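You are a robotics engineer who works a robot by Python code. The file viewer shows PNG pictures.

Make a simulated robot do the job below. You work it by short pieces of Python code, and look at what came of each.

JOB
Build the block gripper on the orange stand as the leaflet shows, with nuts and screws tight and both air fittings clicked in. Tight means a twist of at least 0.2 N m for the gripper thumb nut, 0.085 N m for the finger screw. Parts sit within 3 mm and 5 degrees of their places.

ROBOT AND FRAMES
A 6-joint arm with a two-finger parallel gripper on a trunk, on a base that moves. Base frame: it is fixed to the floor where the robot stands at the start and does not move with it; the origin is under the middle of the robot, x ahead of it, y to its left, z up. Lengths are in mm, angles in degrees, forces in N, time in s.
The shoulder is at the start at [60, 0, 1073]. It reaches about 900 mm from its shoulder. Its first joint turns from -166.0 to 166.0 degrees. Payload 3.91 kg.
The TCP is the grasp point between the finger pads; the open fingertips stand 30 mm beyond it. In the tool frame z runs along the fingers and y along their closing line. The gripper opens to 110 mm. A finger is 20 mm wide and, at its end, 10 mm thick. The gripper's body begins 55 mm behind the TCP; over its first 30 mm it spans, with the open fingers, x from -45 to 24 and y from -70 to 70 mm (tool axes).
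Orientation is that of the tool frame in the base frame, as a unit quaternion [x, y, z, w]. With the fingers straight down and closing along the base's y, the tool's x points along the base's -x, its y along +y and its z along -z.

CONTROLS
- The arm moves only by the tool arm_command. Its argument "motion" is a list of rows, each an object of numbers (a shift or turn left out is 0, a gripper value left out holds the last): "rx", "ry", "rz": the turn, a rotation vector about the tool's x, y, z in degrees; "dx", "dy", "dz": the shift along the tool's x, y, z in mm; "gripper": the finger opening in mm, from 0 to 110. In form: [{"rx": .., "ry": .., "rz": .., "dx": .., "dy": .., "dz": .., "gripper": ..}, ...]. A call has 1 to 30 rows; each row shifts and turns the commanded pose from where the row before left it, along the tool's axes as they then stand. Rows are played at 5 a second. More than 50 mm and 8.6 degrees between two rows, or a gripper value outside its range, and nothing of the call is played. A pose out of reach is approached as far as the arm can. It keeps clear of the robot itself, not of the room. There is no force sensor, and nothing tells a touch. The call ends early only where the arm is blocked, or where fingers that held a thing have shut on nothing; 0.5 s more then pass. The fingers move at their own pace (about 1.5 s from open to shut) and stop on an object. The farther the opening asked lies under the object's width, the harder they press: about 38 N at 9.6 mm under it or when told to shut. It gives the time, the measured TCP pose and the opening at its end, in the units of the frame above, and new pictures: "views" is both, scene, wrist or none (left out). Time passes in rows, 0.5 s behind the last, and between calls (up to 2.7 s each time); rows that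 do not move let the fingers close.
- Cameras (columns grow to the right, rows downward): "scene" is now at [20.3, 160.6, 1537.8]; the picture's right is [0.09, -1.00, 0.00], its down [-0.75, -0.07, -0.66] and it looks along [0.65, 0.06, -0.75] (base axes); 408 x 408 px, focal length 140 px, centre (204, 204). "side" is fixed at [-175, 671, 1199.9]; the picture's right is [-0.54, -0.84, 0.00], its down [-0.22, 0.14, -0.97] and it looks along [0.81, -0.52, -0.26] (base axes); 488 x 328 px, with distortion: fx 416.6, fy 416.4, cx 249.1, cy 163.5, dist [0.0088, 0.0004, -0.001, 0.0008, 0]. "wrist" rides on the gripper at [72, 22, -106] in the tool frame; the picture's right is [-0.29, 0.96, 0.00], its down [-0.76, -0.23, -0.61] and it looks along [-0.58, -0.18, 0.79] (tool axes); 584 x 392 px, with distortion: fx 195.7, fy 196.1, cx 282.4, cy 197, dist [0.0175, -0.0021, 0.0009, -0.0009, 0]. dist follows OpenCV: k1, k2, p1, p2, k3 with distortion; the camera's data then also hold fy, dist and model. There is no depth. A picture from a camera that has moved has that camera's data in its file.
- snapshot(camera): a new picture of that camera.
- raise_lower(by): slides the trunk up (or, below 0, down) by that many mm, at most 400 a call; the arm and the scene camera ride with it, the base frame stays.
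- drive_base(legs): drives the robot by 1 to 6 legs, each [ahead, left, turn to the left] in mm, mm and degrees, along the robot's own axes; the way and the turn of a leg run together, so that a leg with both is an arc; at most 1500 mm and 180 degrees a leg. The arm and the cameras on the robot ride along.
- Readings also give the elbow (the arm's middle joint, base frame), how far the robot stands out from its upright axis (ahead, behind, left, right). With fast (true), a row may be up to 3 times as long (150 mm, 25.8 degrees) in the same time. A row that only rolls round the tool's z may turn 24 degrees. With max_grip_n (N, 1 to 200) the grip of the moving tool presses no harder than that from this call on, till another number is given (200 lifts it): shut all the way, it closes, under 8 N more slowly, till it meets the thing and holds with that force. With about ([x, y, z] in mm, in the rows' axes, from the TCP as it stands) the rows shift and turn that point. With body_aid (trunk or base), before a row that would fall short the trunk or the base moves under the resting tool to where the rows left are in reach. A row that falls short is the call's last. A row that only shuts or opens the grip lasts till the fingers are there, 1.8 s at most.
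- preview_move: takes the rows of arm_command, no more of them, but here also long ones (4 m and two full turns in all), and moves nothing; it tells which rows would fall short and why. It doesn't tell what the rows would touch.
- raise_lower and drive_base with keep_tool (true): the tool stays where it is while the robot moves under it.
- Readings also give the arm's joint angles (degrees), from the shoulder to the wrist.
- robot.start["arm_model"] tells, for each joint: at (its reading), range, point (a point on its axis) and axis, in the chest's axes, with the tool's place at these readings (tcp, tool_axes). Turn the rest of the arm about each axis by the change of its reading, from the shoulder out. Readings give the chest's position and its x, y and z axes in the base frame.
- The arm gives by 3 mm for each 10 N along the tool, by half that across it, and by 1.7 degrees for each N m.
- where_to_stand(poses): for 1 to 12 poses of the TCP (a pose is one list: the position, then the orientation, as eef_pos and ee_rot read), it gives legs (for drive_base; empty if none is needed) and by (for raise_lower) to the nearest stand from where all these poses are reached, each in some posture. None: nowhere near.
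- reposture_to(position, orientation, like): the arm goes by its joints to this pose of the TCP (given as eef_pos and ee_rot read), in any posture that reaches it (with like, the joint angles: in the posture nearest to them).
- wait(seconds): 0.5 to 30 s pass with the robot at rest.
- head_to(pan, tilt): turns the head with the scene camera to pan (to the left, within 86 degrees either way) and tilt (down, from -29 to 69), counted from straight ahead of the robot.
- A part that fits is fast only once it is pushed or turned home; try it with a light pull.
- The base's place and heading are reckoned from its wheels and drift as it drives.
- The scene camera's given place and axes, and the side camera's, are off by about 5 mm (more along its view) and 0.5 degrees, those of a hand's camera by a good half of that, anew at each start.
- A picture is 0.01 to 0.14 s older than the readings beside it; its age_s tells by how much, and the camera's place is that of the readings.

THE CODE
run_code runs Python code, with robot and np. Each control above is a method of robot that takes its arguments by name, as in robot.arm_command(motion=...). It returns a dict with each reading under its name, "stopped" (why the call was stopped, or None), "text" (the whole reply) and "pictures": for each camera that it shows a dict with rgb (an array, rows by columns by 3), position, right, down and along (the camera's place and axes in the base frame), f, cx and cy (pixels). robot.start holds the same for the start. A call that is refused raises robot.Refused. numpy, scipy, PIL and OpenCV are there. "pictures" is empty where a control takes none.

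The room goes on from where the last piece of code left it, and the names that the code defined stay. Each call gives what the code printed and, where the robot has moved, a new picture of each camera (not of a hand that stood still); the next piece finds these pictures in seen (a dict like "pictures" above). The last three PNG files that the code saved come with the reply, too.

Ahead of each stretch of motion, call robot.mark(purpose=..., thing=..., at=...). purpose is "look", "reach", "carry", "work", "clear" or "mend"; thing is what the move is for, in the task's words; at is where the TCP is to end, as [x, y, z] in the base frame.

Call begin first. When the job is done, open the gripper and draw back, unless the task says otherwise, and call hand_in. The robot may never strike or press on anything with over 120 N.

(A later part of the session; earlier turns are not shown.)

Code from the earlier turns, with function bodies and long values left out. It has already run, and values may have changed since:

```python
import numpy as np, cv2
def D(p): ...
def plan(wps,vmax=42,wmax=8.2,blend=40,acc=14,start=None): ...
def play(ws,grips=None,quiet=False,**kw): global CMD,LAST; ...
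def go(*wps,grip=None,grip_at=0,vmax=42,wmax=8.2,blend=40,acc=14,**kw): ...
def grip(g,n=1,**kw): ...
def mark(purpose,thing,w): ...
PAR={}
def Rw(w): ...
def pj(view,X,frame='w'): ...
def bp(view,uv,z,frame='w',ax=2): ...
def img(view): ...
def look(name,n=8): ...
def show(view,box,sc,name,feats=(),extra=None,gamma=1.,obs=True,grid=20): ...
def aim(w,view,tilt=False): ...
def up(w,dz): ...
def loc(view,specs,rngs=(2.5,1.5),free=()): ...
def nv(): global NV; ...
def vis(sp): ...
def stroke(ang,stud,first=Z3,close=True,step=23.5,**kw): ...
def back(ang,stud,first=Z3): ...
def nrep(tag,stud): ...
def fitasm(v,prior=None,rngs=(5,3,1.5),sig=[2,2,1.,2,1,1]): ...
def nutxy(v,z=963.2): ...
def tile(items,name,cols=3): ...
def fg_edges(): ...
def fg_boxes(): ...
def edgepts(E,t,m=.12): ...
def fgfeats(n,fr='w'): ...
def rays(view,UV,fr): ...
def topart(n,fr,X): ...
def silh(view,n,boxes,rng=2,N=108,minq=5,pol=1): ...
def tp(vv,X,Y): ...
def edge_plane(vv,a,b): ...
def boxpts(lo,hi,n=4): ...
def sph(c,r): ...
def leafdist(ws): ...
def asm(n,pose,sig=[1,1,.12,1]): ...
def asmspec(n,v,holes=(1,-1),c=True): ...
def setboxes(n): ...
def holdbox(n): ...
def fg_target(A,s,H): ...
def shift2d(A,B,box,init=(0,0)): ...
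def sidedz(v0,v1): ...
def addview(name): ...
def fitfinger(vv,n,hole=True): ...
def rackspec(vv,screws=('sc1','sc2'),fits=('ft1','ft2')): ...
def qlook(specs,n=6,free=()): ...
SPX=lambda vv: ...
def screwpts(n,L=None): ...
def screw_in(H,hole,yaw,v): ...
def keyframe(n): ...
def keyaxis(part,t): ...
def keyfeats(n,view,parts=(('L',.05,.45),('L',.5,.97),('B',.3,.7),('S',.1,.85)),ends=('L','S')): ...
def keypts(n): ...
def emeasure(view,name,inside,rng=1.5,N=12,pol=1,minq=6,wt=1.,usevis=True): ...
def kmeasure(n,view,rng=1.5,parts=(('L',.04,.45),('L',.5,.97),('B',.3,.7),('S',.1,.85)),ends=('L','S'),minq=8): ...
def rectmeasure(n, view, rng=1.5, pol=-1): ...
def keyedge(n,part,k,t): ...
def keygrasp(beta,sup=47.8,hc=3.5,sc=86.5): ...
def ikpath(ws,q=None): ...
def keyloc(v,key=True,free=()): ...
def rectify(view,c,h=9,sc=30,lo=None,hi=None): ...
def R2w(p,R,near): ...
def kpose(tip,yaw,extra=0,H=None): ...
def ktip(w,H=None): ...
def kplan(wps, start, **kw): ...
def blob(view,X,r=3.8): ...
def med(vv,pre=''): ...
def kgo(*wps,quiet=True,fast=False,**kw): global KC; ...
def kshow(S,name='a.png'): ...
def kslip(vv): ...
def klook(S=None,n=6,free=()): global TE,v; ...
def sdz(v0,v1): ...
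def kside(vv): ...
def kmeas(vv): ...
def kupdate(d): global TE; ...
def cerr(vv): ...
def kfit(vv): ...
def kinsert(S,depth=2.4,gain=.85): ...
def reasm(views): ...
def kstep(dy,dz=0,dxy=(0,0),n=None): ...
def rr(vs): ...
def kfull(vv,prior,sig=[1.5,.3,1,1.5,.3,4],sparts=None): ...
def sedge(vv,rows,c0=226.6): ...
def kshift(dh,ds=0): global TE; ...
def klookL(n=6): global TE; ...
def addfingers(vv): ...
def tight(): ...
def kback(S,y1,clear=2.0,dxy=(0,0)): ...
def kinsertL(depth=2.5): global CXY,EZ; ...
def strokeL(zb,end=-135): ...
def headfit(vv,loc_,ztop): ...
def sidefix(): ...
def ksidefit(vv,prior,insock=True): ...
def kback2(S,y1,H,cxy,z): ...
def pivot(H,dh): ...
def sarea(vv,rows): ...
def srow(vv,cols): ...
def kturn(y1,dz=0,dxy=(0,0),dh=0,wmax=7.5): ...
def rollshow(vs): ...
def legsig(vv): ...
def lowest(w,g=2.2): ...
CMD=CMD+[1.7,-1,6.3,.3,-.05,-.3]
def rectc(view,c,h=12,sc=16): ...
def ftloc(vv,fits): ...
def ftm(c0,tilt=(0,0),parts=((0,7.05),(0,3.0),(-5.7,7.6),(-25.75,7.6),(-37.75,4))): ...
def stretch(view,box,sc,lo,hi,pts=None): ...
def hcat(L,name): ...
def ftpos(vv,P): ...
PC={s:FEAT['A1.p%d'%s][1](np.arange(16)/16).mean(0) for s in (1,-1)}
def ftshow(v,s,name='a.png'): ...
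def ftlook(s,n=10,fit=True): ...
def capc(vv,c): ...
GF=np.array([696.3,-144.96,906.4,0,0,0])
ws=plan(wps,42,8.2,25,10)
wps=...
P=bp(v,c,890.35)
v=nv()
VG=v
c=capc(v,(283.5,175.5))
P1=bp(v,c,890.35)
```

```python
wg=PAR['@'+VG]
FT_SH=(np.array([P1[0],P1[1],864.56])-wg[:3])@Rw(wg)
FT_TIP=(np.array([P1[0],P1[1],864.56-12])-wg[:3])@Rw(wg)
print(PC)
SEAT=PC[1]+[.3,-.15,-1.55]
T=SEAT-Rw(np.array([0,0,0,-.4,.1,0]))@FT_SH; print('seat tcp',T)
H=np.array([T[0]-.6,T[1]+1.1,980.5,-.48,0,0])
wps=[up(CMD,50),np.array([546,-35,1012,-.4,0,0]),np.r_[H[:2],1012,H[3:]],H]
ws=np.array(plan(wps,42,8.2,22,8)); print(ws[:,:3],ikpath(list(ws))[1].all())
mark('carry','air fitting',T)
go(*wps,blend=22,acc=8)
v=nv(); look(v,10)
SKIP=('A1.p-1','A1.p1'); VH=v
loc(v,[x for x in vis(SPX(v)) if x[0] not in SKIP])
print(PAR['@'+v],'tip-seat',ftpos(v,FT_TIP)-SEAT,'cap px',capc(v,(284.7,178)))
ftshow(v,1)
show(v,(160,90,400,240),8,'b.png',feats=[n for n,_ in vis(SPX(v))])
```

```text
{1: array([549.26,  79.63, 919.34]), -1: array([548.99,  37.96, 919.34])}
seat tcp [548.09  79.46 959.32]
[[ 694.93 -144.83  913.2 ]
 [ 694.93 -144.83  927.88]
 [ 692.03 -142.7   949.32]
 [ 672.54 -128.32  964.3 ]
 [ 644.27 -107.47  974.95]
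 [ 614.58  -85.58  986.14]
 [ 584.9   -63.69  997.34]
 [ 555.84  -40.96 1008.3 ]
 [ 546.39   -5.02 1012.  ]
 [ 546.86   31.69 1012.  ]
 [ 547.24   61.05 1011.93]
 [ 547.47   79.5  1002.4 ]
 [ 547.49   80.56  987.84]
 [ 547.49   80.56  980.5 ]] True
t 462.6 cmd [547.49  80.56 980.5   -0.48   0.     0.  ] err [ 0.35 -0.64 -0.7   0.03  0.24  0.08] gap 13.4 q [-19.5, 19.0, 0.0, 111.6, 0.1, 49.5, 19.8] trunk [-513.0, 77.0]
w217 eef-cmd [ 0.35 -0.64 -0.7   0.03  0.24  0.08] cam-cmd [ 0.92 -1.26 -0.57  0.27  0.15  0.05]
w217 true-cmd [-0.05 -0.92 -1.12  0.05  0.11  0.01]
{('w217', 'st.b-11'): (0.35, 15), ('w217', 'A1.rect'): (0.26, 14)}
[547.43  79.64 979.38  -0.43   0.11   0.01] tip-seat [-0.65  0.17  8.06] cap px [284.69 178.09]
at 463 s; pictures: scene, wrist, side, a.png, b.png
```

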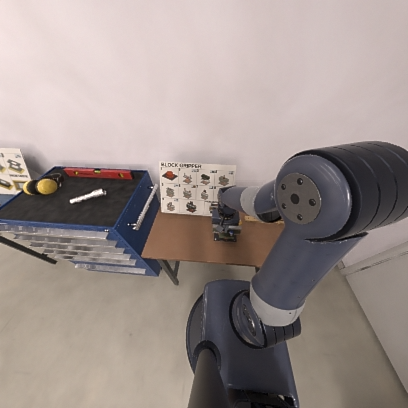

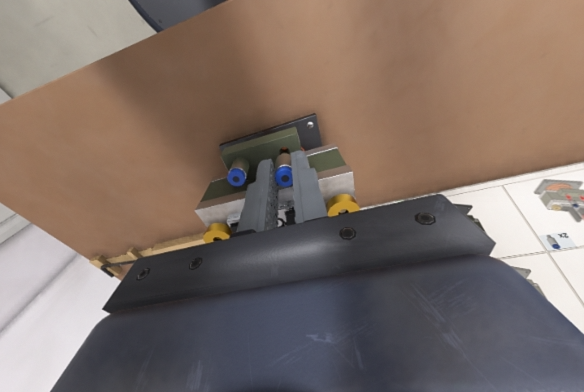

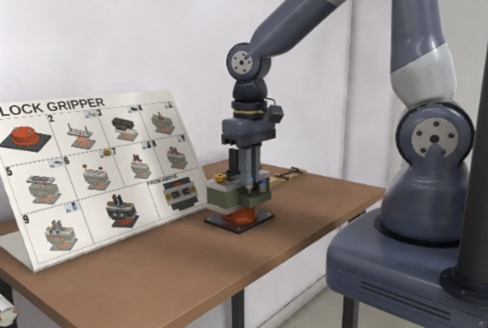

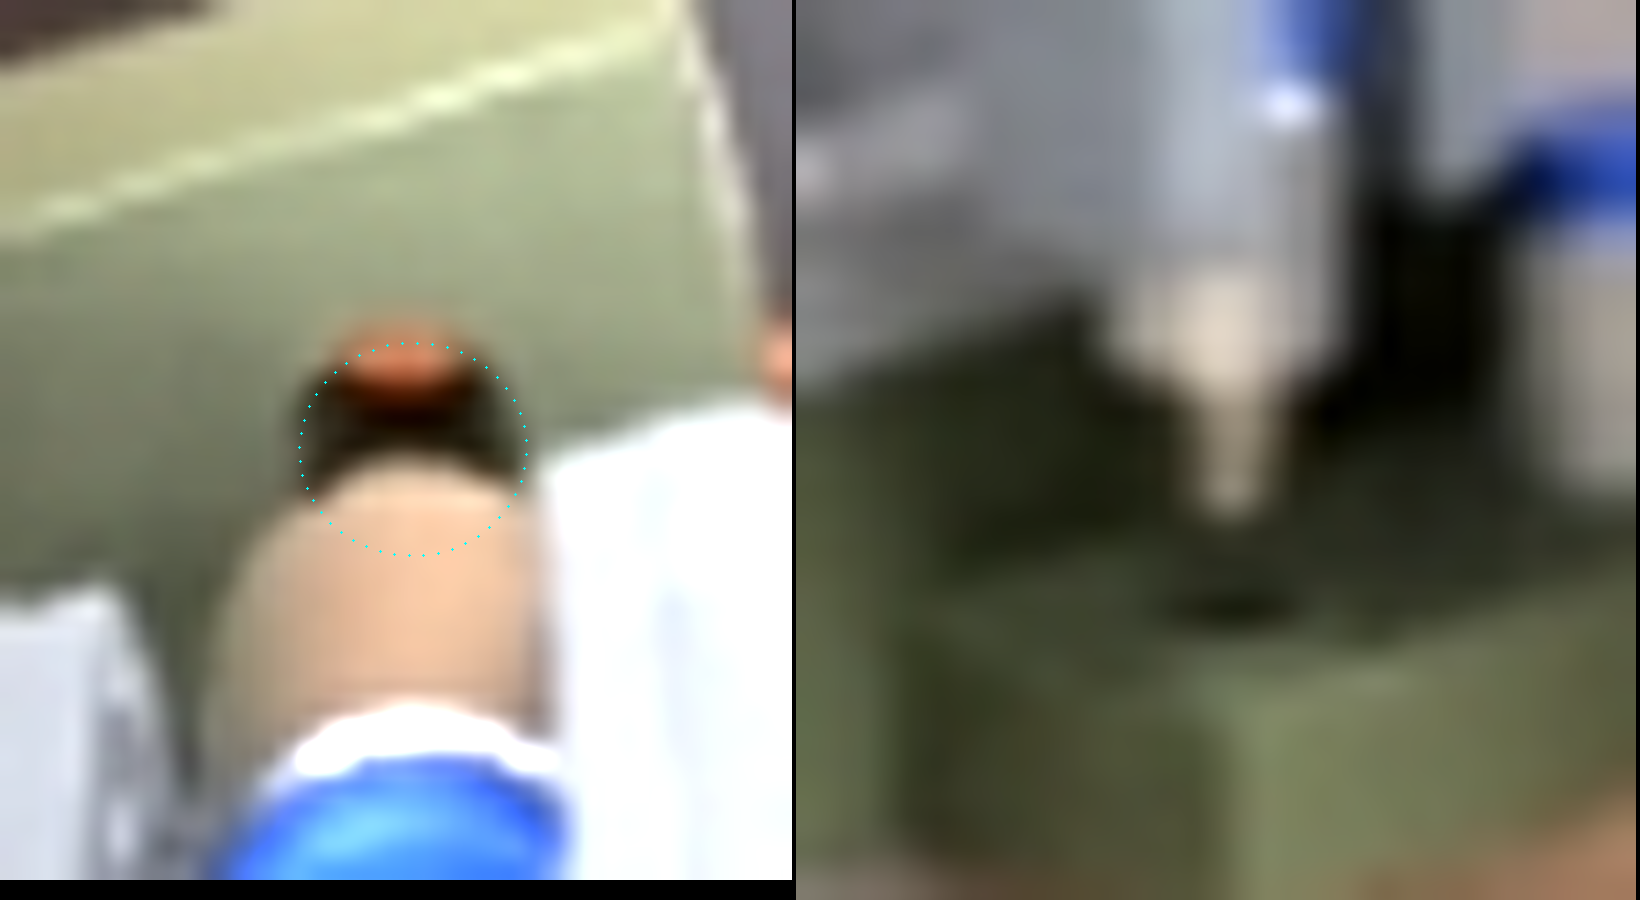

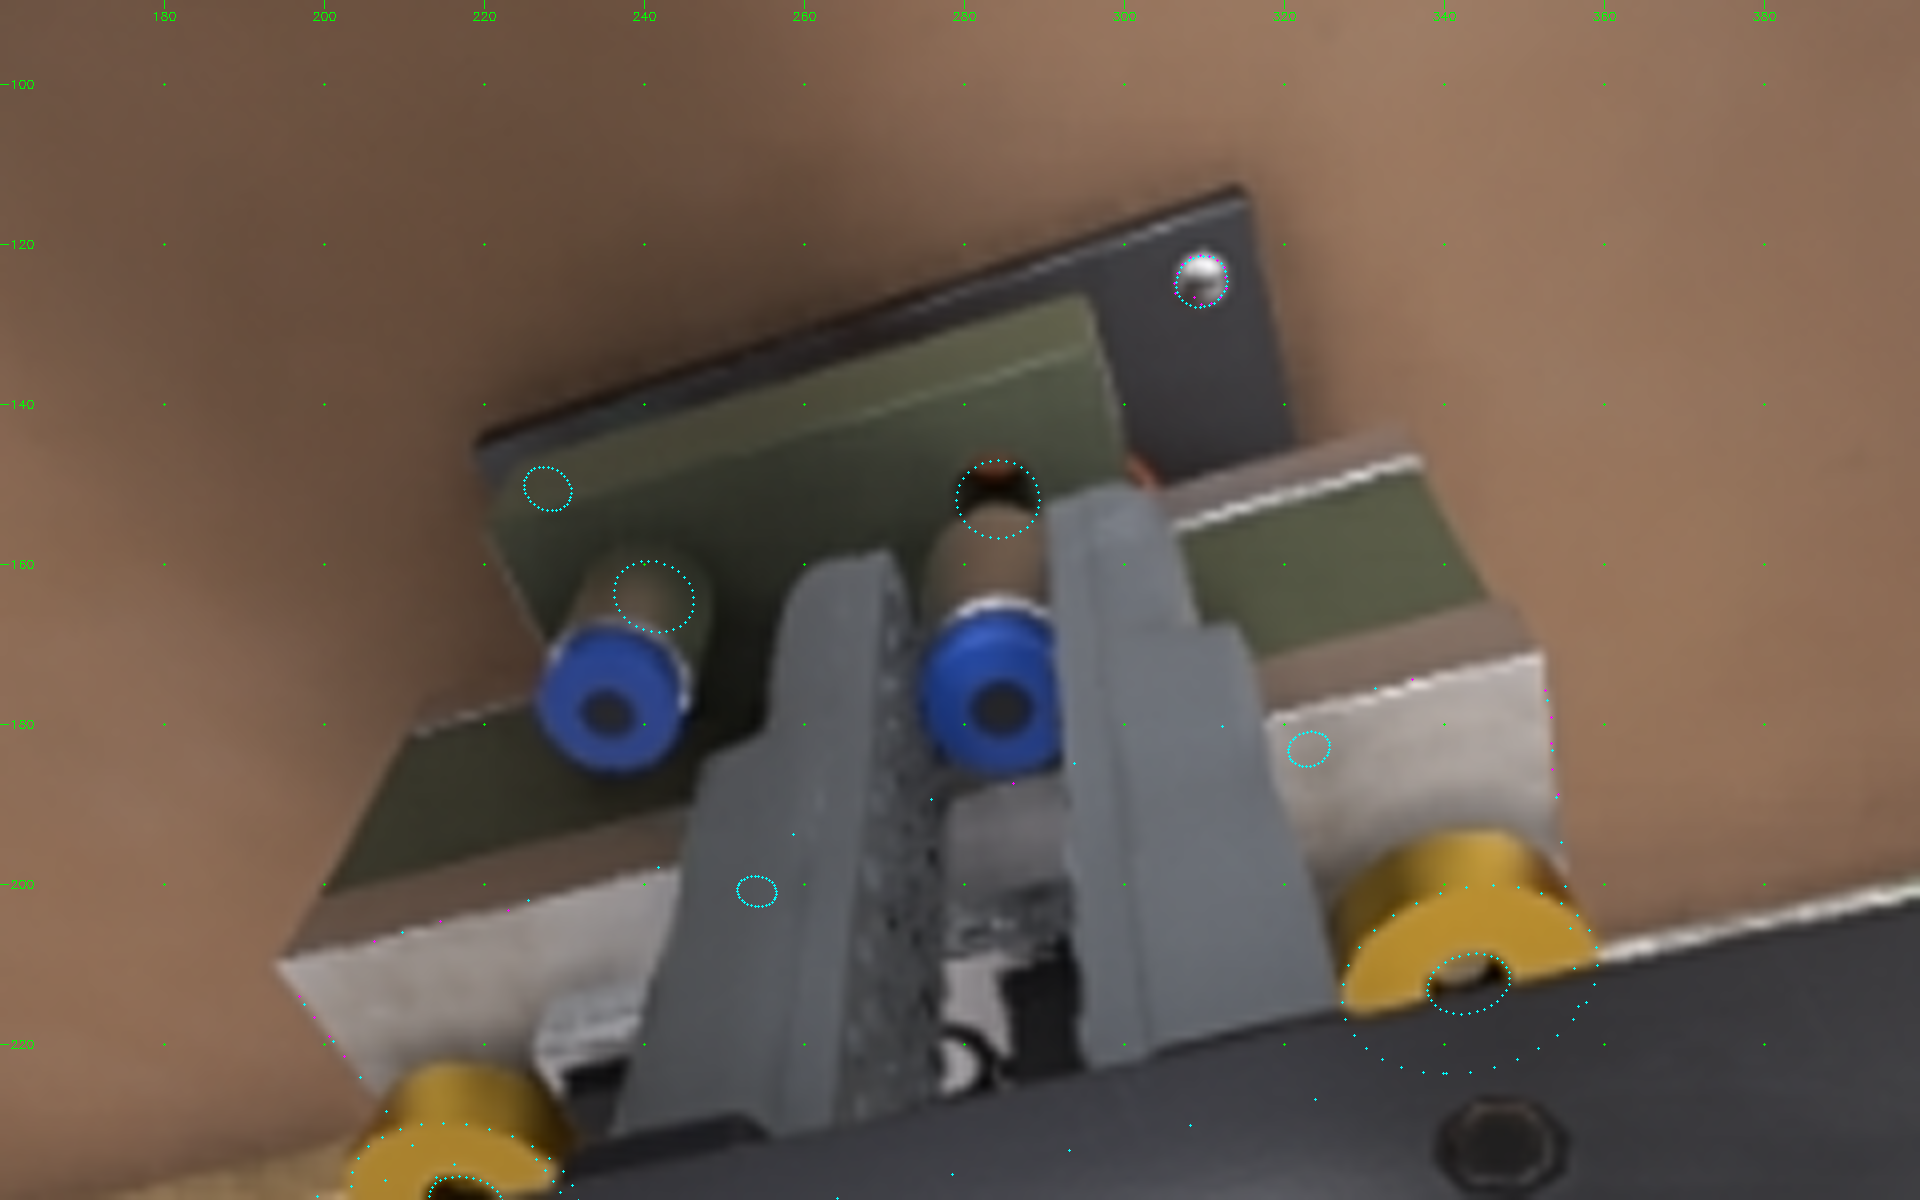

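```python
print('first fitting',bp(v,capc(v,(235,178.5)),943.6))
a=CMD.copy(); a[:3]+=[.4,-.35,-2]
play([a,up(a,-3),up(a,-6),up(a,-8.5),up(a,-10)],[None]*5)
v=ftlook(1); ftshow(v,1); print('shoulder-seat',ftpos(v,FT_SH)-SEAT)
```

```text
first fitting [549.39  36.99 943.6 ]
t 463.9 cmd [547.89  80.21 968.5   -0.48   0.     0.  ] err [ 1.15 -0.78  0.4   0.03  0.24  0.08] gap 13.4 q [-19.3, 20.5, 0.0, 112.1, 0.0, 47.6, 19.6] trunk [-513.0, 77.0]
w218 true [548.62  79.03 969.13  -0.45   0.08   0.07] true-cmd [ 0.73 -1.18  0.63] shoulder-port [ 0.85 -0.63  8.26]
  cap in hand px (array([-0.04, -0.03]), 0.9983958974741718)  asm side px (array([-0.11, -0.02]), 0.9893075104620206) block side px (array([-0.09,  0.1 ]), 0.995735293197653)
shoulder-seat [ 0.55 -0.48  9.81]
at 464 s; pictures: scene, wrist, side, a.png
```

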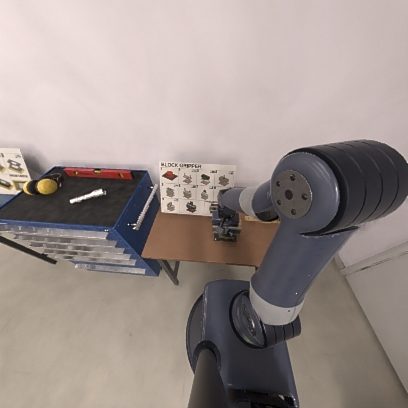

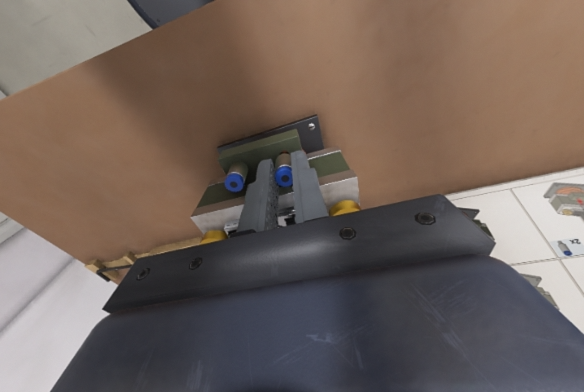

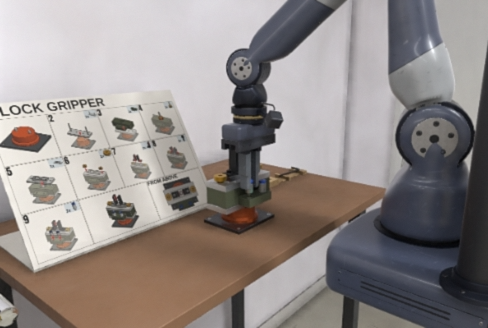

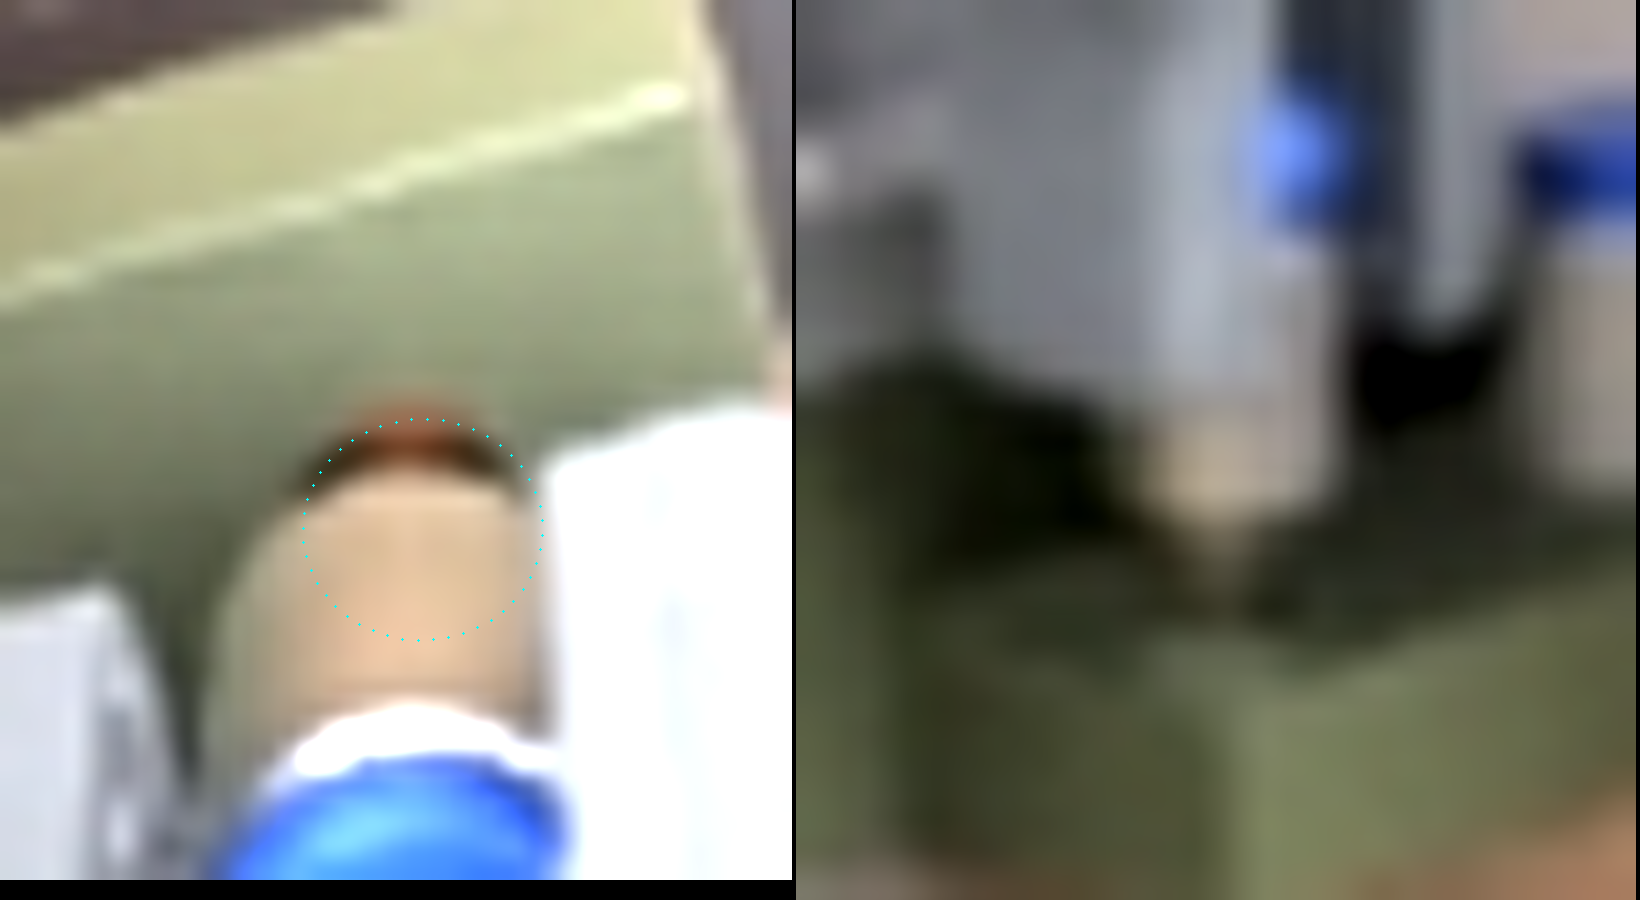

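```python
mark('work','air fitting',T)
a=CMD.copy(); a[:3]+=[-.3,.1,-2]
play([a,up(a,-2.8),up(a,-5.2),up(a,-6.8)],[None]*4)
v=ftlook(1); VD=v; print('shoulder-seat',ftpos(v,FT_SH)-SEAT); ftshow(v,1)
```

```text
t 464.7 cmd [547.59  80.31 959.7   -0.48   0.     0.  ] err [ 1.07 -0.12  1.    0.03  0.23 -0.03] gap 13.4 q [-19.3, 21.5, 0.0, 112.7, 0.1, 45.9, 19.6] trunk [-513.0, 77.0]
w219 true [547.51  78.87 961.16  -0.41   0.09  -0.03] true-cmd [-0.07 -1.44  1.46] shoulder-port [-0.26 -0.72  0.29]
  cap in hand px (array([-0.03, -0.05]), 0.9969197938127391)  asm side px (array([-0.2 , -0.05]), 0.9852361512478619) block side px (array([-0.08,  0.18]), 0.991286430033769)
shoulder-seat [-0.56 -0.57  1.84]
at 465 s; pictures: scene, wrist, side, a.png
```

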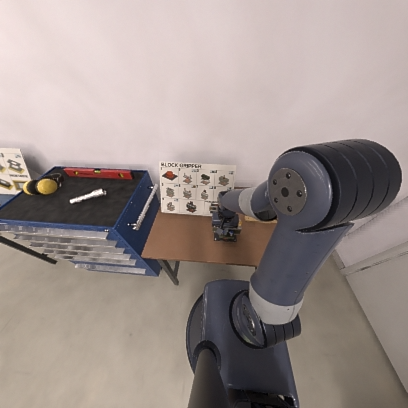

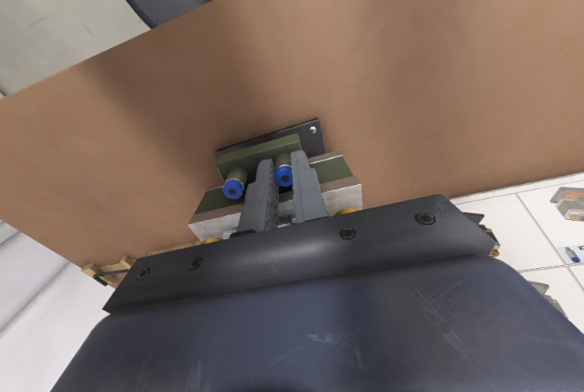

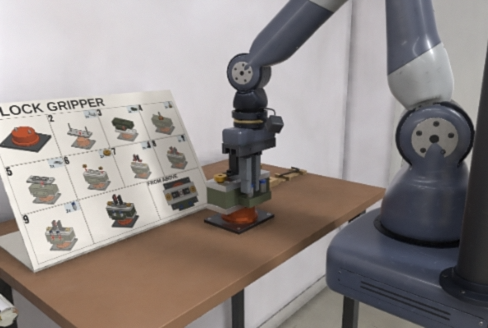

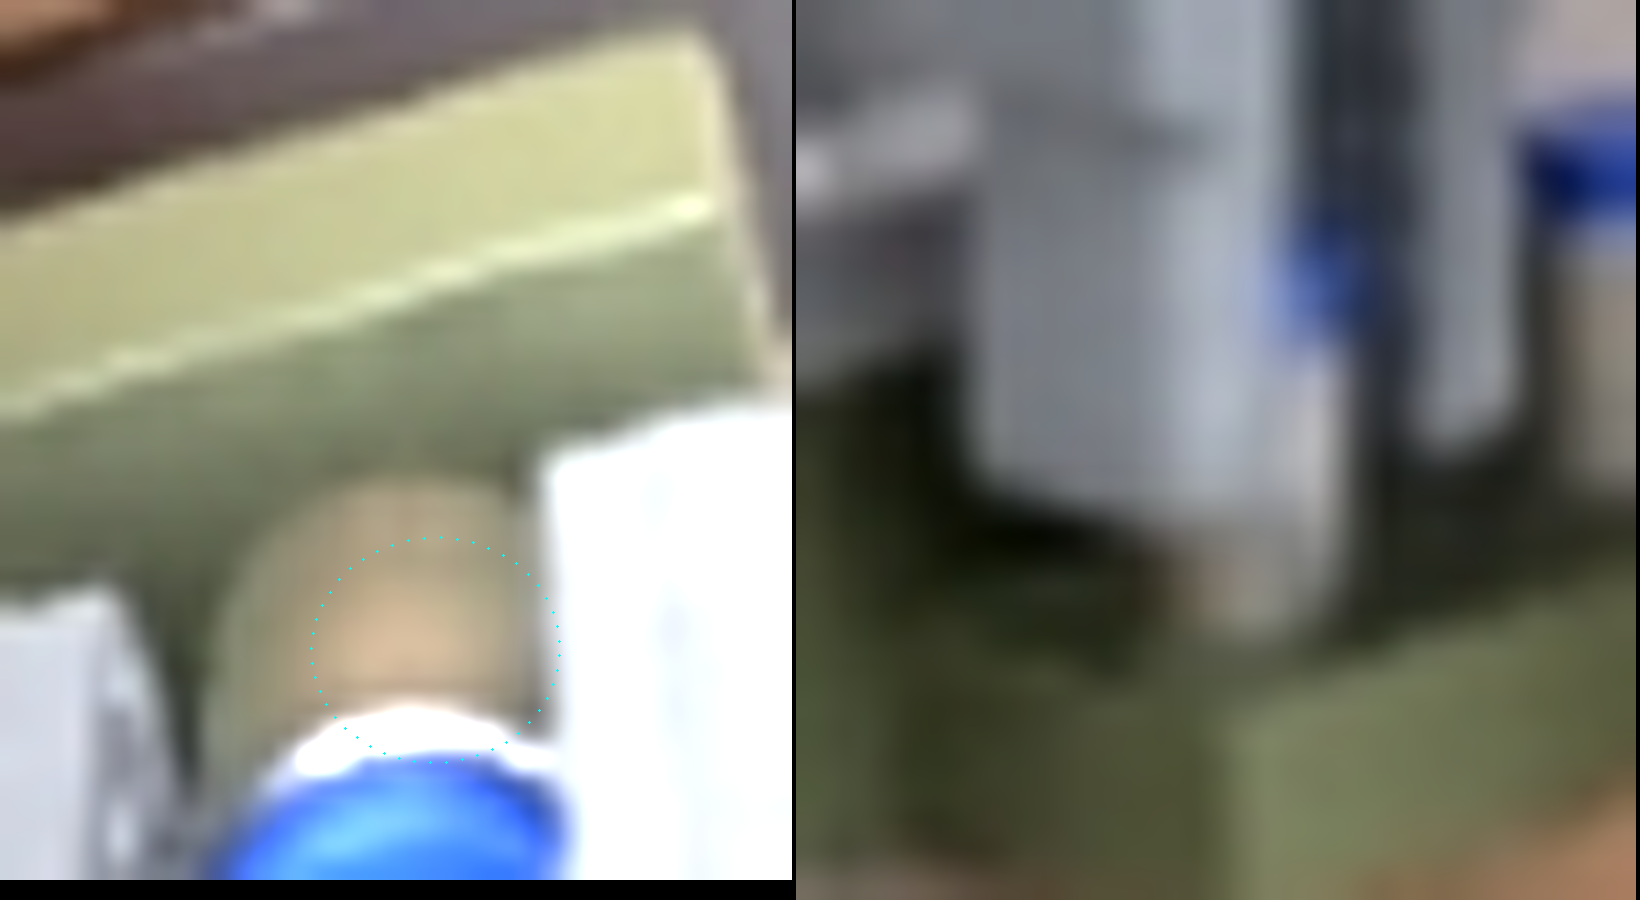

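```python
HB=(222,110,282,148)
for d in ([.15,.15,-1.5],[0,0,-1.5],[0,0,-1.5]):
    a=CMD.copy(); a[:3]+=d; v0=v
    play([a],[None],quiet=True); v=ftlook(1,8)
    print('   shoulder-seat',ftpos(v,FT_SH)-SEAT,'hand side px',shift2d(img(v0+'.s'),img(v+'.s'),HB),'caps',capc(v,(232,191)),capc(v,(284.7,178)))
ftshow(v,1)
```

```text
w220 true [547.78  79.37 960.17  -0.4    0.1   -0.01] true-cmd [ 0.04 -1.09  1.97] shoulder-port [-0.01 -0.23 -0.7 ]
  cap in hand px (array([-0.05, -0.  ]), 0.9965173104358414)  asm side px (array([-0.17, -0.  ]), 0.9825170851063005) block side px (array([-0.01,  0.16]), 0.9882800591759175)
   shoulder-seat [-0.31 -0.08  0.85] hand side px (array([-0.25,  0.56]), 0.9966071479720159) caps [230.83 191.96] [284.68 178.09]
w221 true [547.64  79.28 960.11  -0.43  -0.02  -0.1 ] true-cmd [-0.1  -1.18  3.41] shoulder-port [-0.06 -0.27 -0.76]
  cap in hand px (array([-0.06, -0.05]), 0.9955132844472958)  asm side px (array([-0.19, -0.03]), 0.9825329489212034) block side px (array([-0.03,  0.19]), 0.9885552734995873)
   shoulder-seat [-0.36 -0.12  0.79] hand side px (array([0.16, 0.03]), 0.9988999287274991) caps [230.87 192.05] [284.69 178.09]
w222 true [547.7   79.29 960.03  -0.43  -0.01  -0.02] true-cmd [-0.04 -1.17  4.83] shoulder-port [-0.01 -0.3  -0.84]
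  cap in hand px (array([-0.05, -0.02]), 0.9963787977223759)  asm side px (array([-0.19, -0.  ]), 0.9820980696371863) block side px (array([-0.02,  0.19]), 0.9874642726807226)
   shoulder-seat [-0.31 -0.15  0.71] hand side px (array([0.04, 0.04]), 0.9992936053748359) caps [230.88 192.08] [284.68 178.09]
at 466 s; pictures: scene, wrist, side, a.png
```

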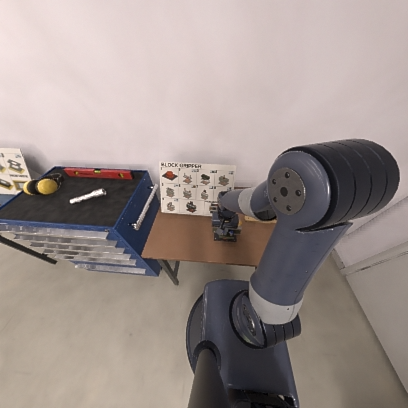

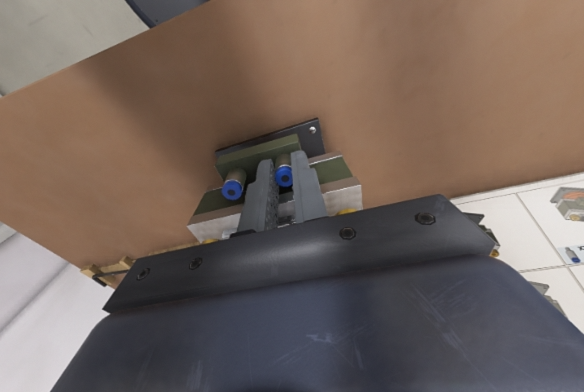

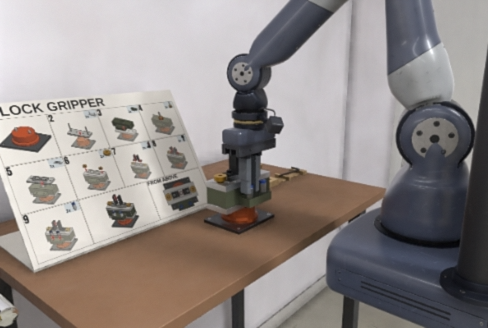

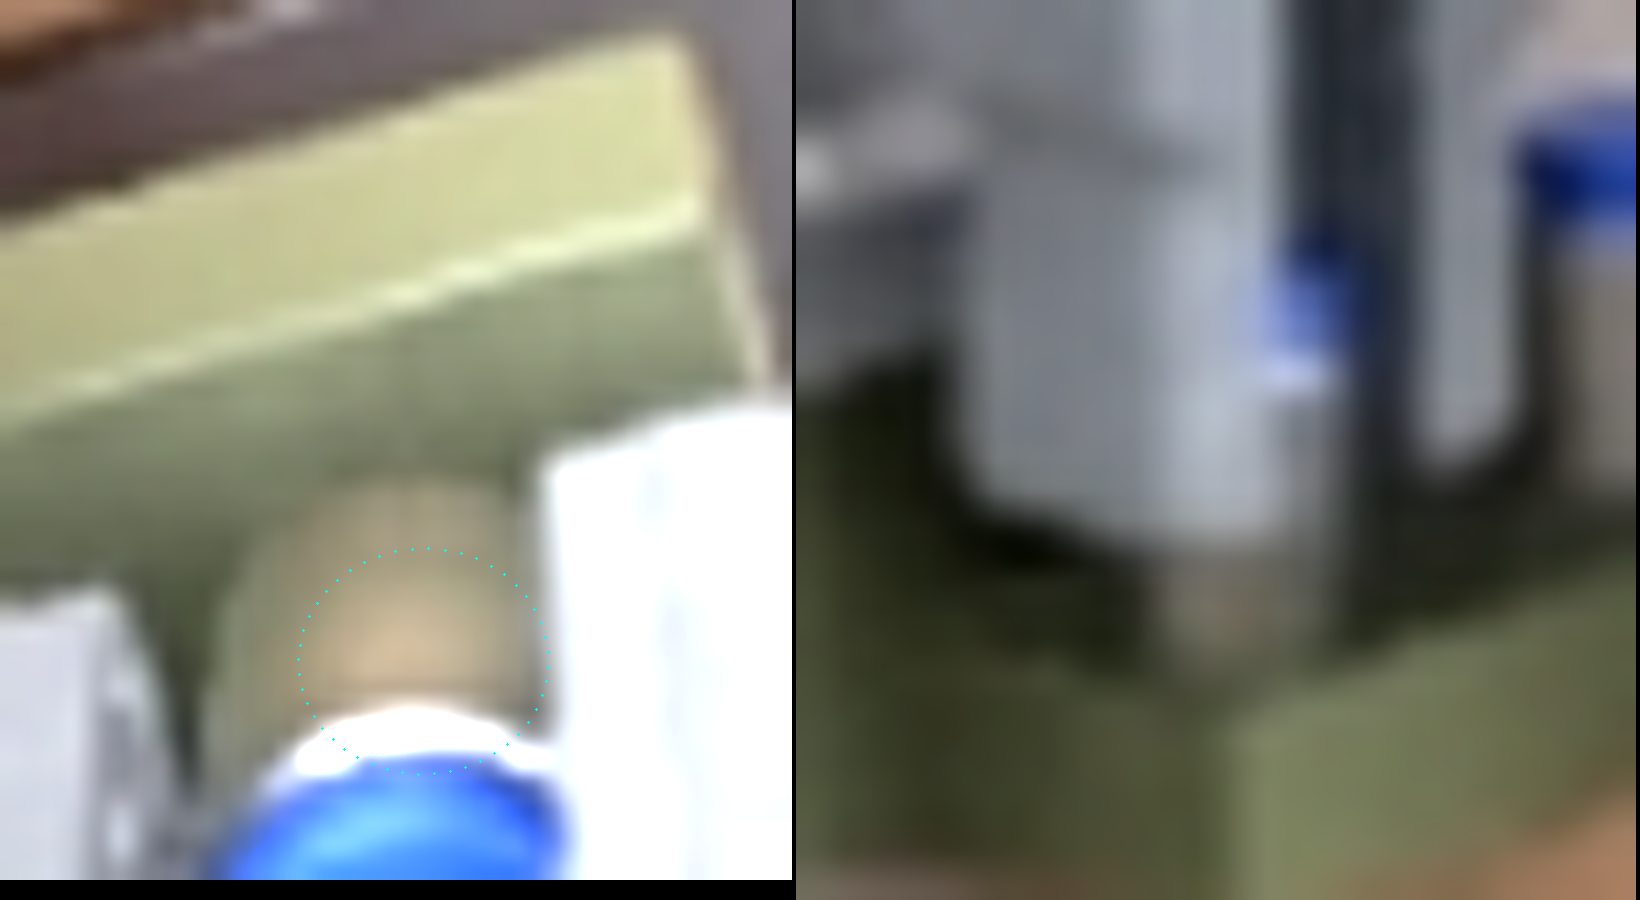

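```python
VS=v
a=CMD.copy(); a[2]=961.9
play([up(a,-4),up(a,-1.7),up(a,-.6),a],[None]*4)
v=ftlook(1)
print('hand side px vs seat',shift2d(img(VS+'.s'),img(v+'.s'),HB),'caps',capc(v,(231,192)),capc(v,(284.7,178)))
for k in ['w192','w203','w211']:
    for k2 in ['w217',VS,v]:
        try: print(k,k2,sidedz(k,k2))
        except Exception as e: print(e)
```

```text
t 466.9 cmd [547.74  80.46 961.9   -0.48   0.     0.  ] err [-0.71 -1.43 -2.    0.03  0.11 -0.02] gap 13.4 q [-19.3, 21.5, 0.0, 112.8, 0.1, 45.7, 19.6] trunk [-513.0, 77.0]
w223 true [547.56  79.25 960.16  -0.44   0.02  -0.05] true-cmd [-0.17 -1.21 -1.74] shoulder-port [-0.16 -0.33 -0.71]
  cap in hand px (array([-0.03, -0.05]), 0.9965465450906019)  asm side px (array([-0.07,  0.02]), 0.9753964719972537) block side px (array([0.05, 0.22]), 0.9819955346221428)
hand side px vs seat (array([ 0.06, -0.03]), 0.9993545511910377) caps [230.95 192.12] [284.68 178.09]
w192 w217 (np.float64(0.2719735775318294), 0.945961646091237)
w192 w222 (np.float64(-19.450349765196833), 0.9526482202622601)
w192 w223 (np.float64(-19.390650932669544), 0.9518455519643626)
w203 w217 (np.float64(2.1771835835181674), 0.9375566352429903)
w203 w222 (np.float64(-17.56534648369388), 0.9426631938491522)
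w203 w223 (np.float64(-17.510171539126677), 0.9423382500224662)
w211 w217 (np.float64(19.192179022815427), 0.9447441327173535)
w211 w222 (np.float64(-0.5738406858181458), 0.9541401990424481)
w211 w223 (np.float64(-0.5730175416598057), 0.9522505529479244)
at 467 s; pictures: scene, wrist, side
```

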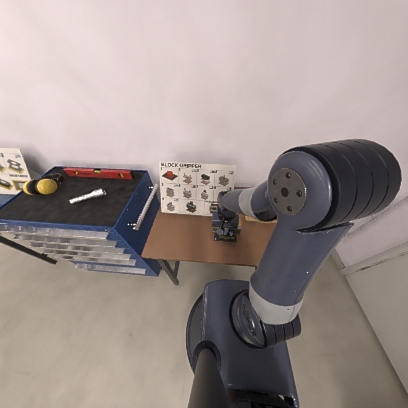

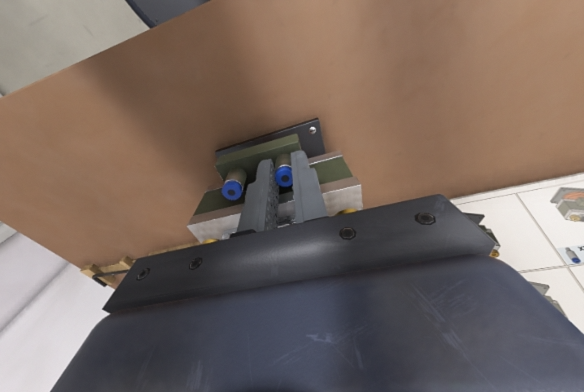

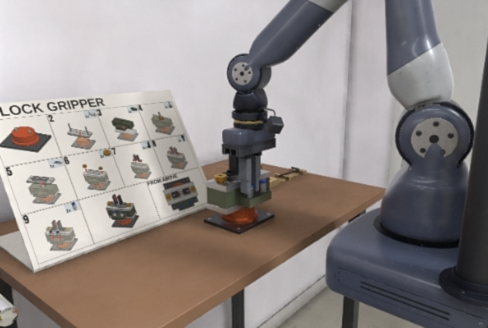

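```python
END=np.array([515,60,1130,0,0,0.])
mark('clear','air fitting',END)
play([up(CMD,-1.8),up(CMD,-1.8)],[None,27])
v=ftlook(1)
for k in ['w219','w220','w222','w223',v]:
    A=bp(k,capc(k,(231,192)),943.6); B=bp(k,capc(k,(284.7,178)),943.6); print(k,A,B,B-A)
tile([(v,(200,120,320,220),8,{}),(v+'.s',(220,160,280,210),16,{})],'a.png',2)
ws=plan([up(CMD,70),END],42,8.2,30,8); print(np.array(ws)[:,:3],ikpath(ws)[1].all(),leafdist(ws))
```

```text
t 467.7 cmd [547.74  80.46 960.1   -0.48   0.     0.  ] err [-1.13 -1.41  0.1   0.03  0.11 -0.02] gap 27.6 q [-19.4, 21.6, 0.0, 112.8, 0.1, 45.7, 19.6] trunk [-513.0, 77.0]
w224 true [547.24  79.36 960.56  -0.42   0.06  -0.03] true-cmd [-0.5  -1.1   0.46] shoulder-port [-0.52 -0.23 -0.31]
  cap in hand px (array([0.28, 0.45]), 0.9266765618024274)  asm side px (array([-0.4, -0. ]), 0.9432346232929189) block side px (array([-0.05,  0.27]), 0.984143598883467)
w219 [549.33  37.03 943.6 ] [550.09  78.56 943.6 ] [ 0.77 41.53  0.  ]
w220 [549.45  37.   943.6 ] [549.77  79.22 943.6 ] [ 0.31 42.22  0.  ]
w222 [549.39  36.98 943.6 ] [549.63  79.16 943.6 ] [ 0.24 42.18  0.  ]
w223 [549.37  36.93 943.6 ] [549.57  79.11 943.6 ] [ 0.2  42.18  0.  ]
w224 [549.46  36.99 943.6 ] [549.71  79.2  943.6 ] [ 0.25 42.21  0.  ]
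[[ 547.74   80.46  967.16]
 [ 547.74   80.46  981.27]
 [ 547.71   80.45 1002.44]
 [ 545.29   78.93 1030.49]
 [ 536.57   73.48 1064.18]
 [ 527.94   68.09 1090.51]
 [ 521.47   64.04 1110.25]
 [ 517.16   61.35 1123.42]
 [ 515.     60.   1130.  ]] True 178.4314914322975
at 468 s; pictures: scene, wrist, side, a.png
```

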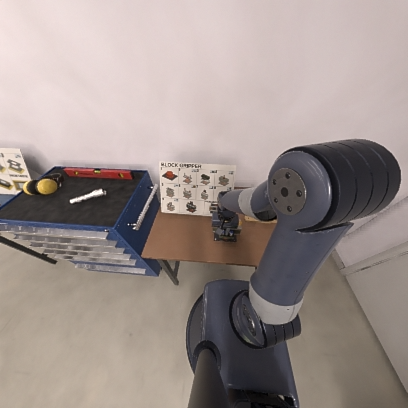

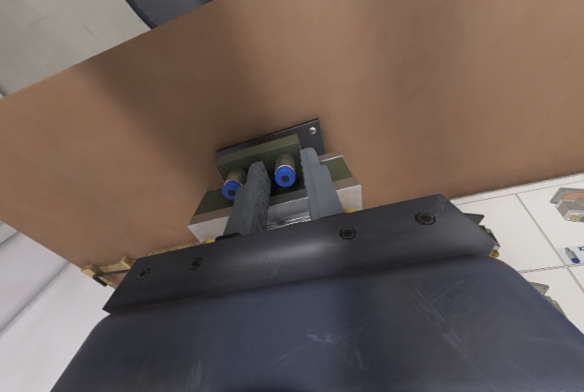

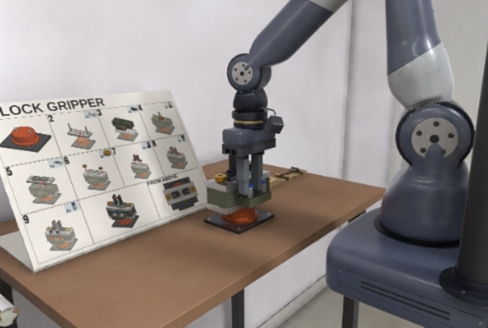

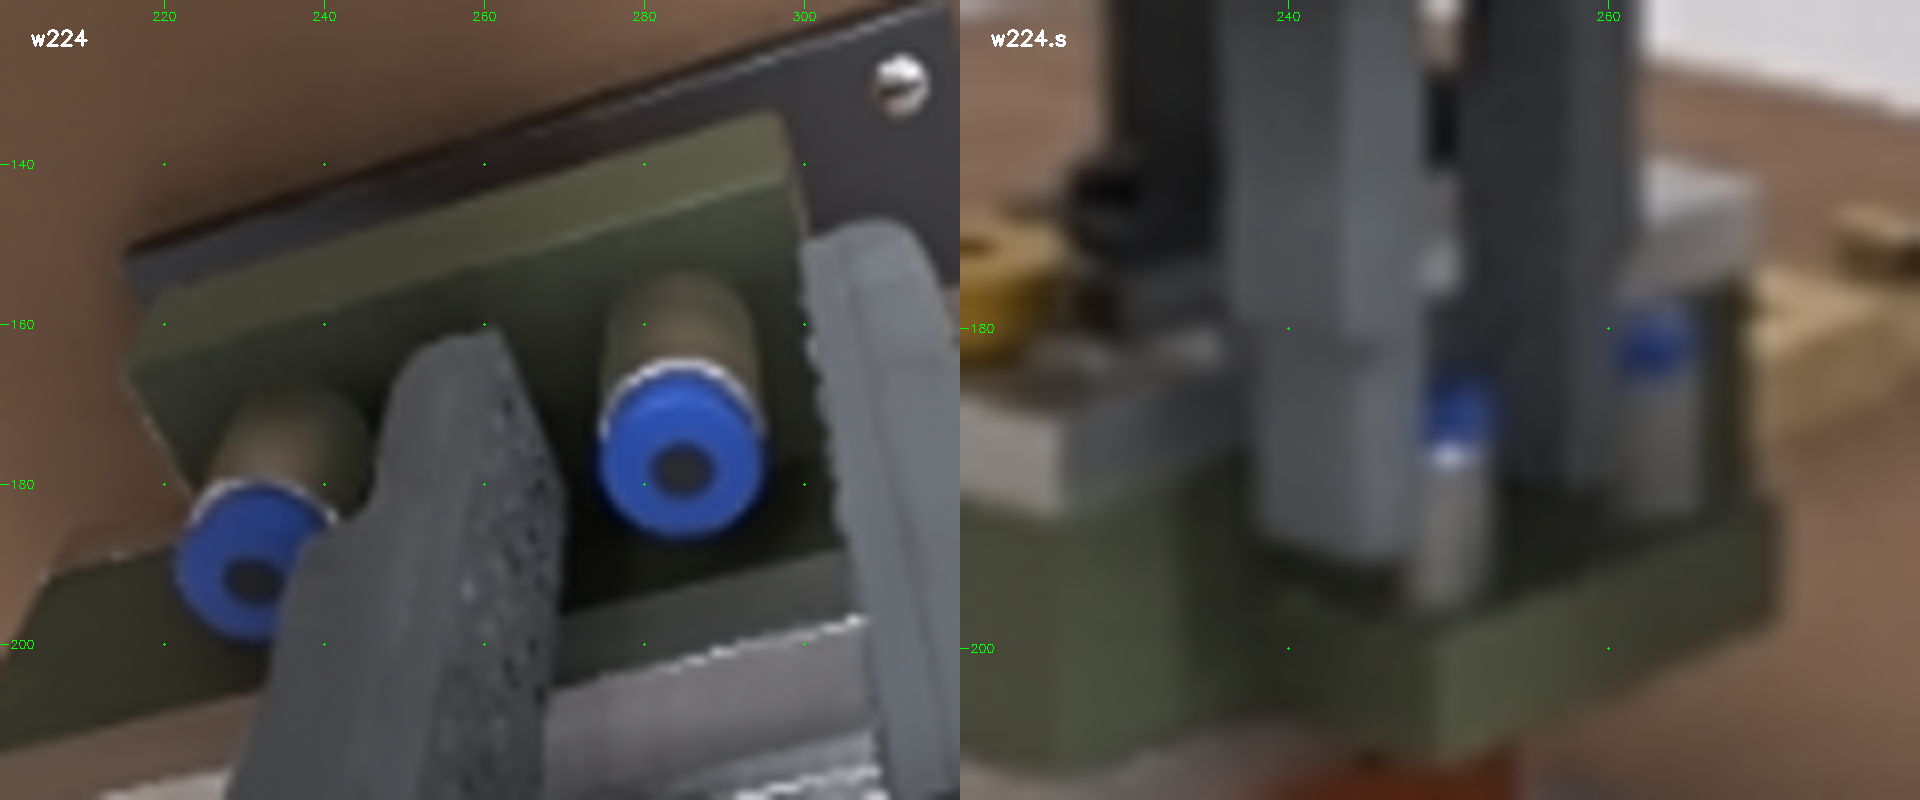

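```python
go(up(CMD,70),END,blend=30,acc=8,grip=100,grip_at=5)
v=nv(); look(v,16); loc(v,[x for x in vis(SPX(v)) if x[0] not in SKIP])
c=pj(v,[590,58,950])[0].round().astype(int); print(c)
tile([(v,(c[0]-60,c[1]-55,c[0]+60,c[1]+45),8,{}),(v+'.s',(150,130,310,263),6,{})],'a.png',2)
show(v+'.s',(0,80,400,328),4,'b.png')
print('assembly vs before fittings',shift2d(img('w183.s'),img(v+'.s'),(208,172,238,210)))
```

```text
t 470.0 cmd [ 515.   60. 1130.    0.    0.    0.] err [-1.58 -1.74  2.1   0.02  0.21 -0.15] gap 100.0 q [-17.4, -0.8, 0.0, 102.8, 0.2, 77.9, 17.3] trunk [-513.0, 77.0]
w225 eef-cmd [-1.58 -1.74  2.1   0.02  0.21 -0.15] cam-cmd [ 0.37 -2.03  1.28  0.13 -0.02 -0.11]
w225 true-cmd [ 0.47 -1.57  0.92  0.01  0.05 -0.14]
{('w225', 'st.b-11'): (0.43, 10), ('w225', 'st.b-1-1'): (0.32, 16), ('w225', 'rack'): (0.1, 30), ('w225', 'A1.rect'): (0.22, 36), ('w225', 'A1.no1'): (0.18, 21), ('w225', 'A1.ni1'): (0.18, 16), ('w225', 'A1.no-1'): (0.18, 22), ('w225', 'A1.ni-1'): (0.13, 16)}
[296 161]
assembly vs before fittings (array([0.05, 0.01]), 0.9847251708911264)
at 470 s; pictures: scene, wrist, side, a.png, b.png
```

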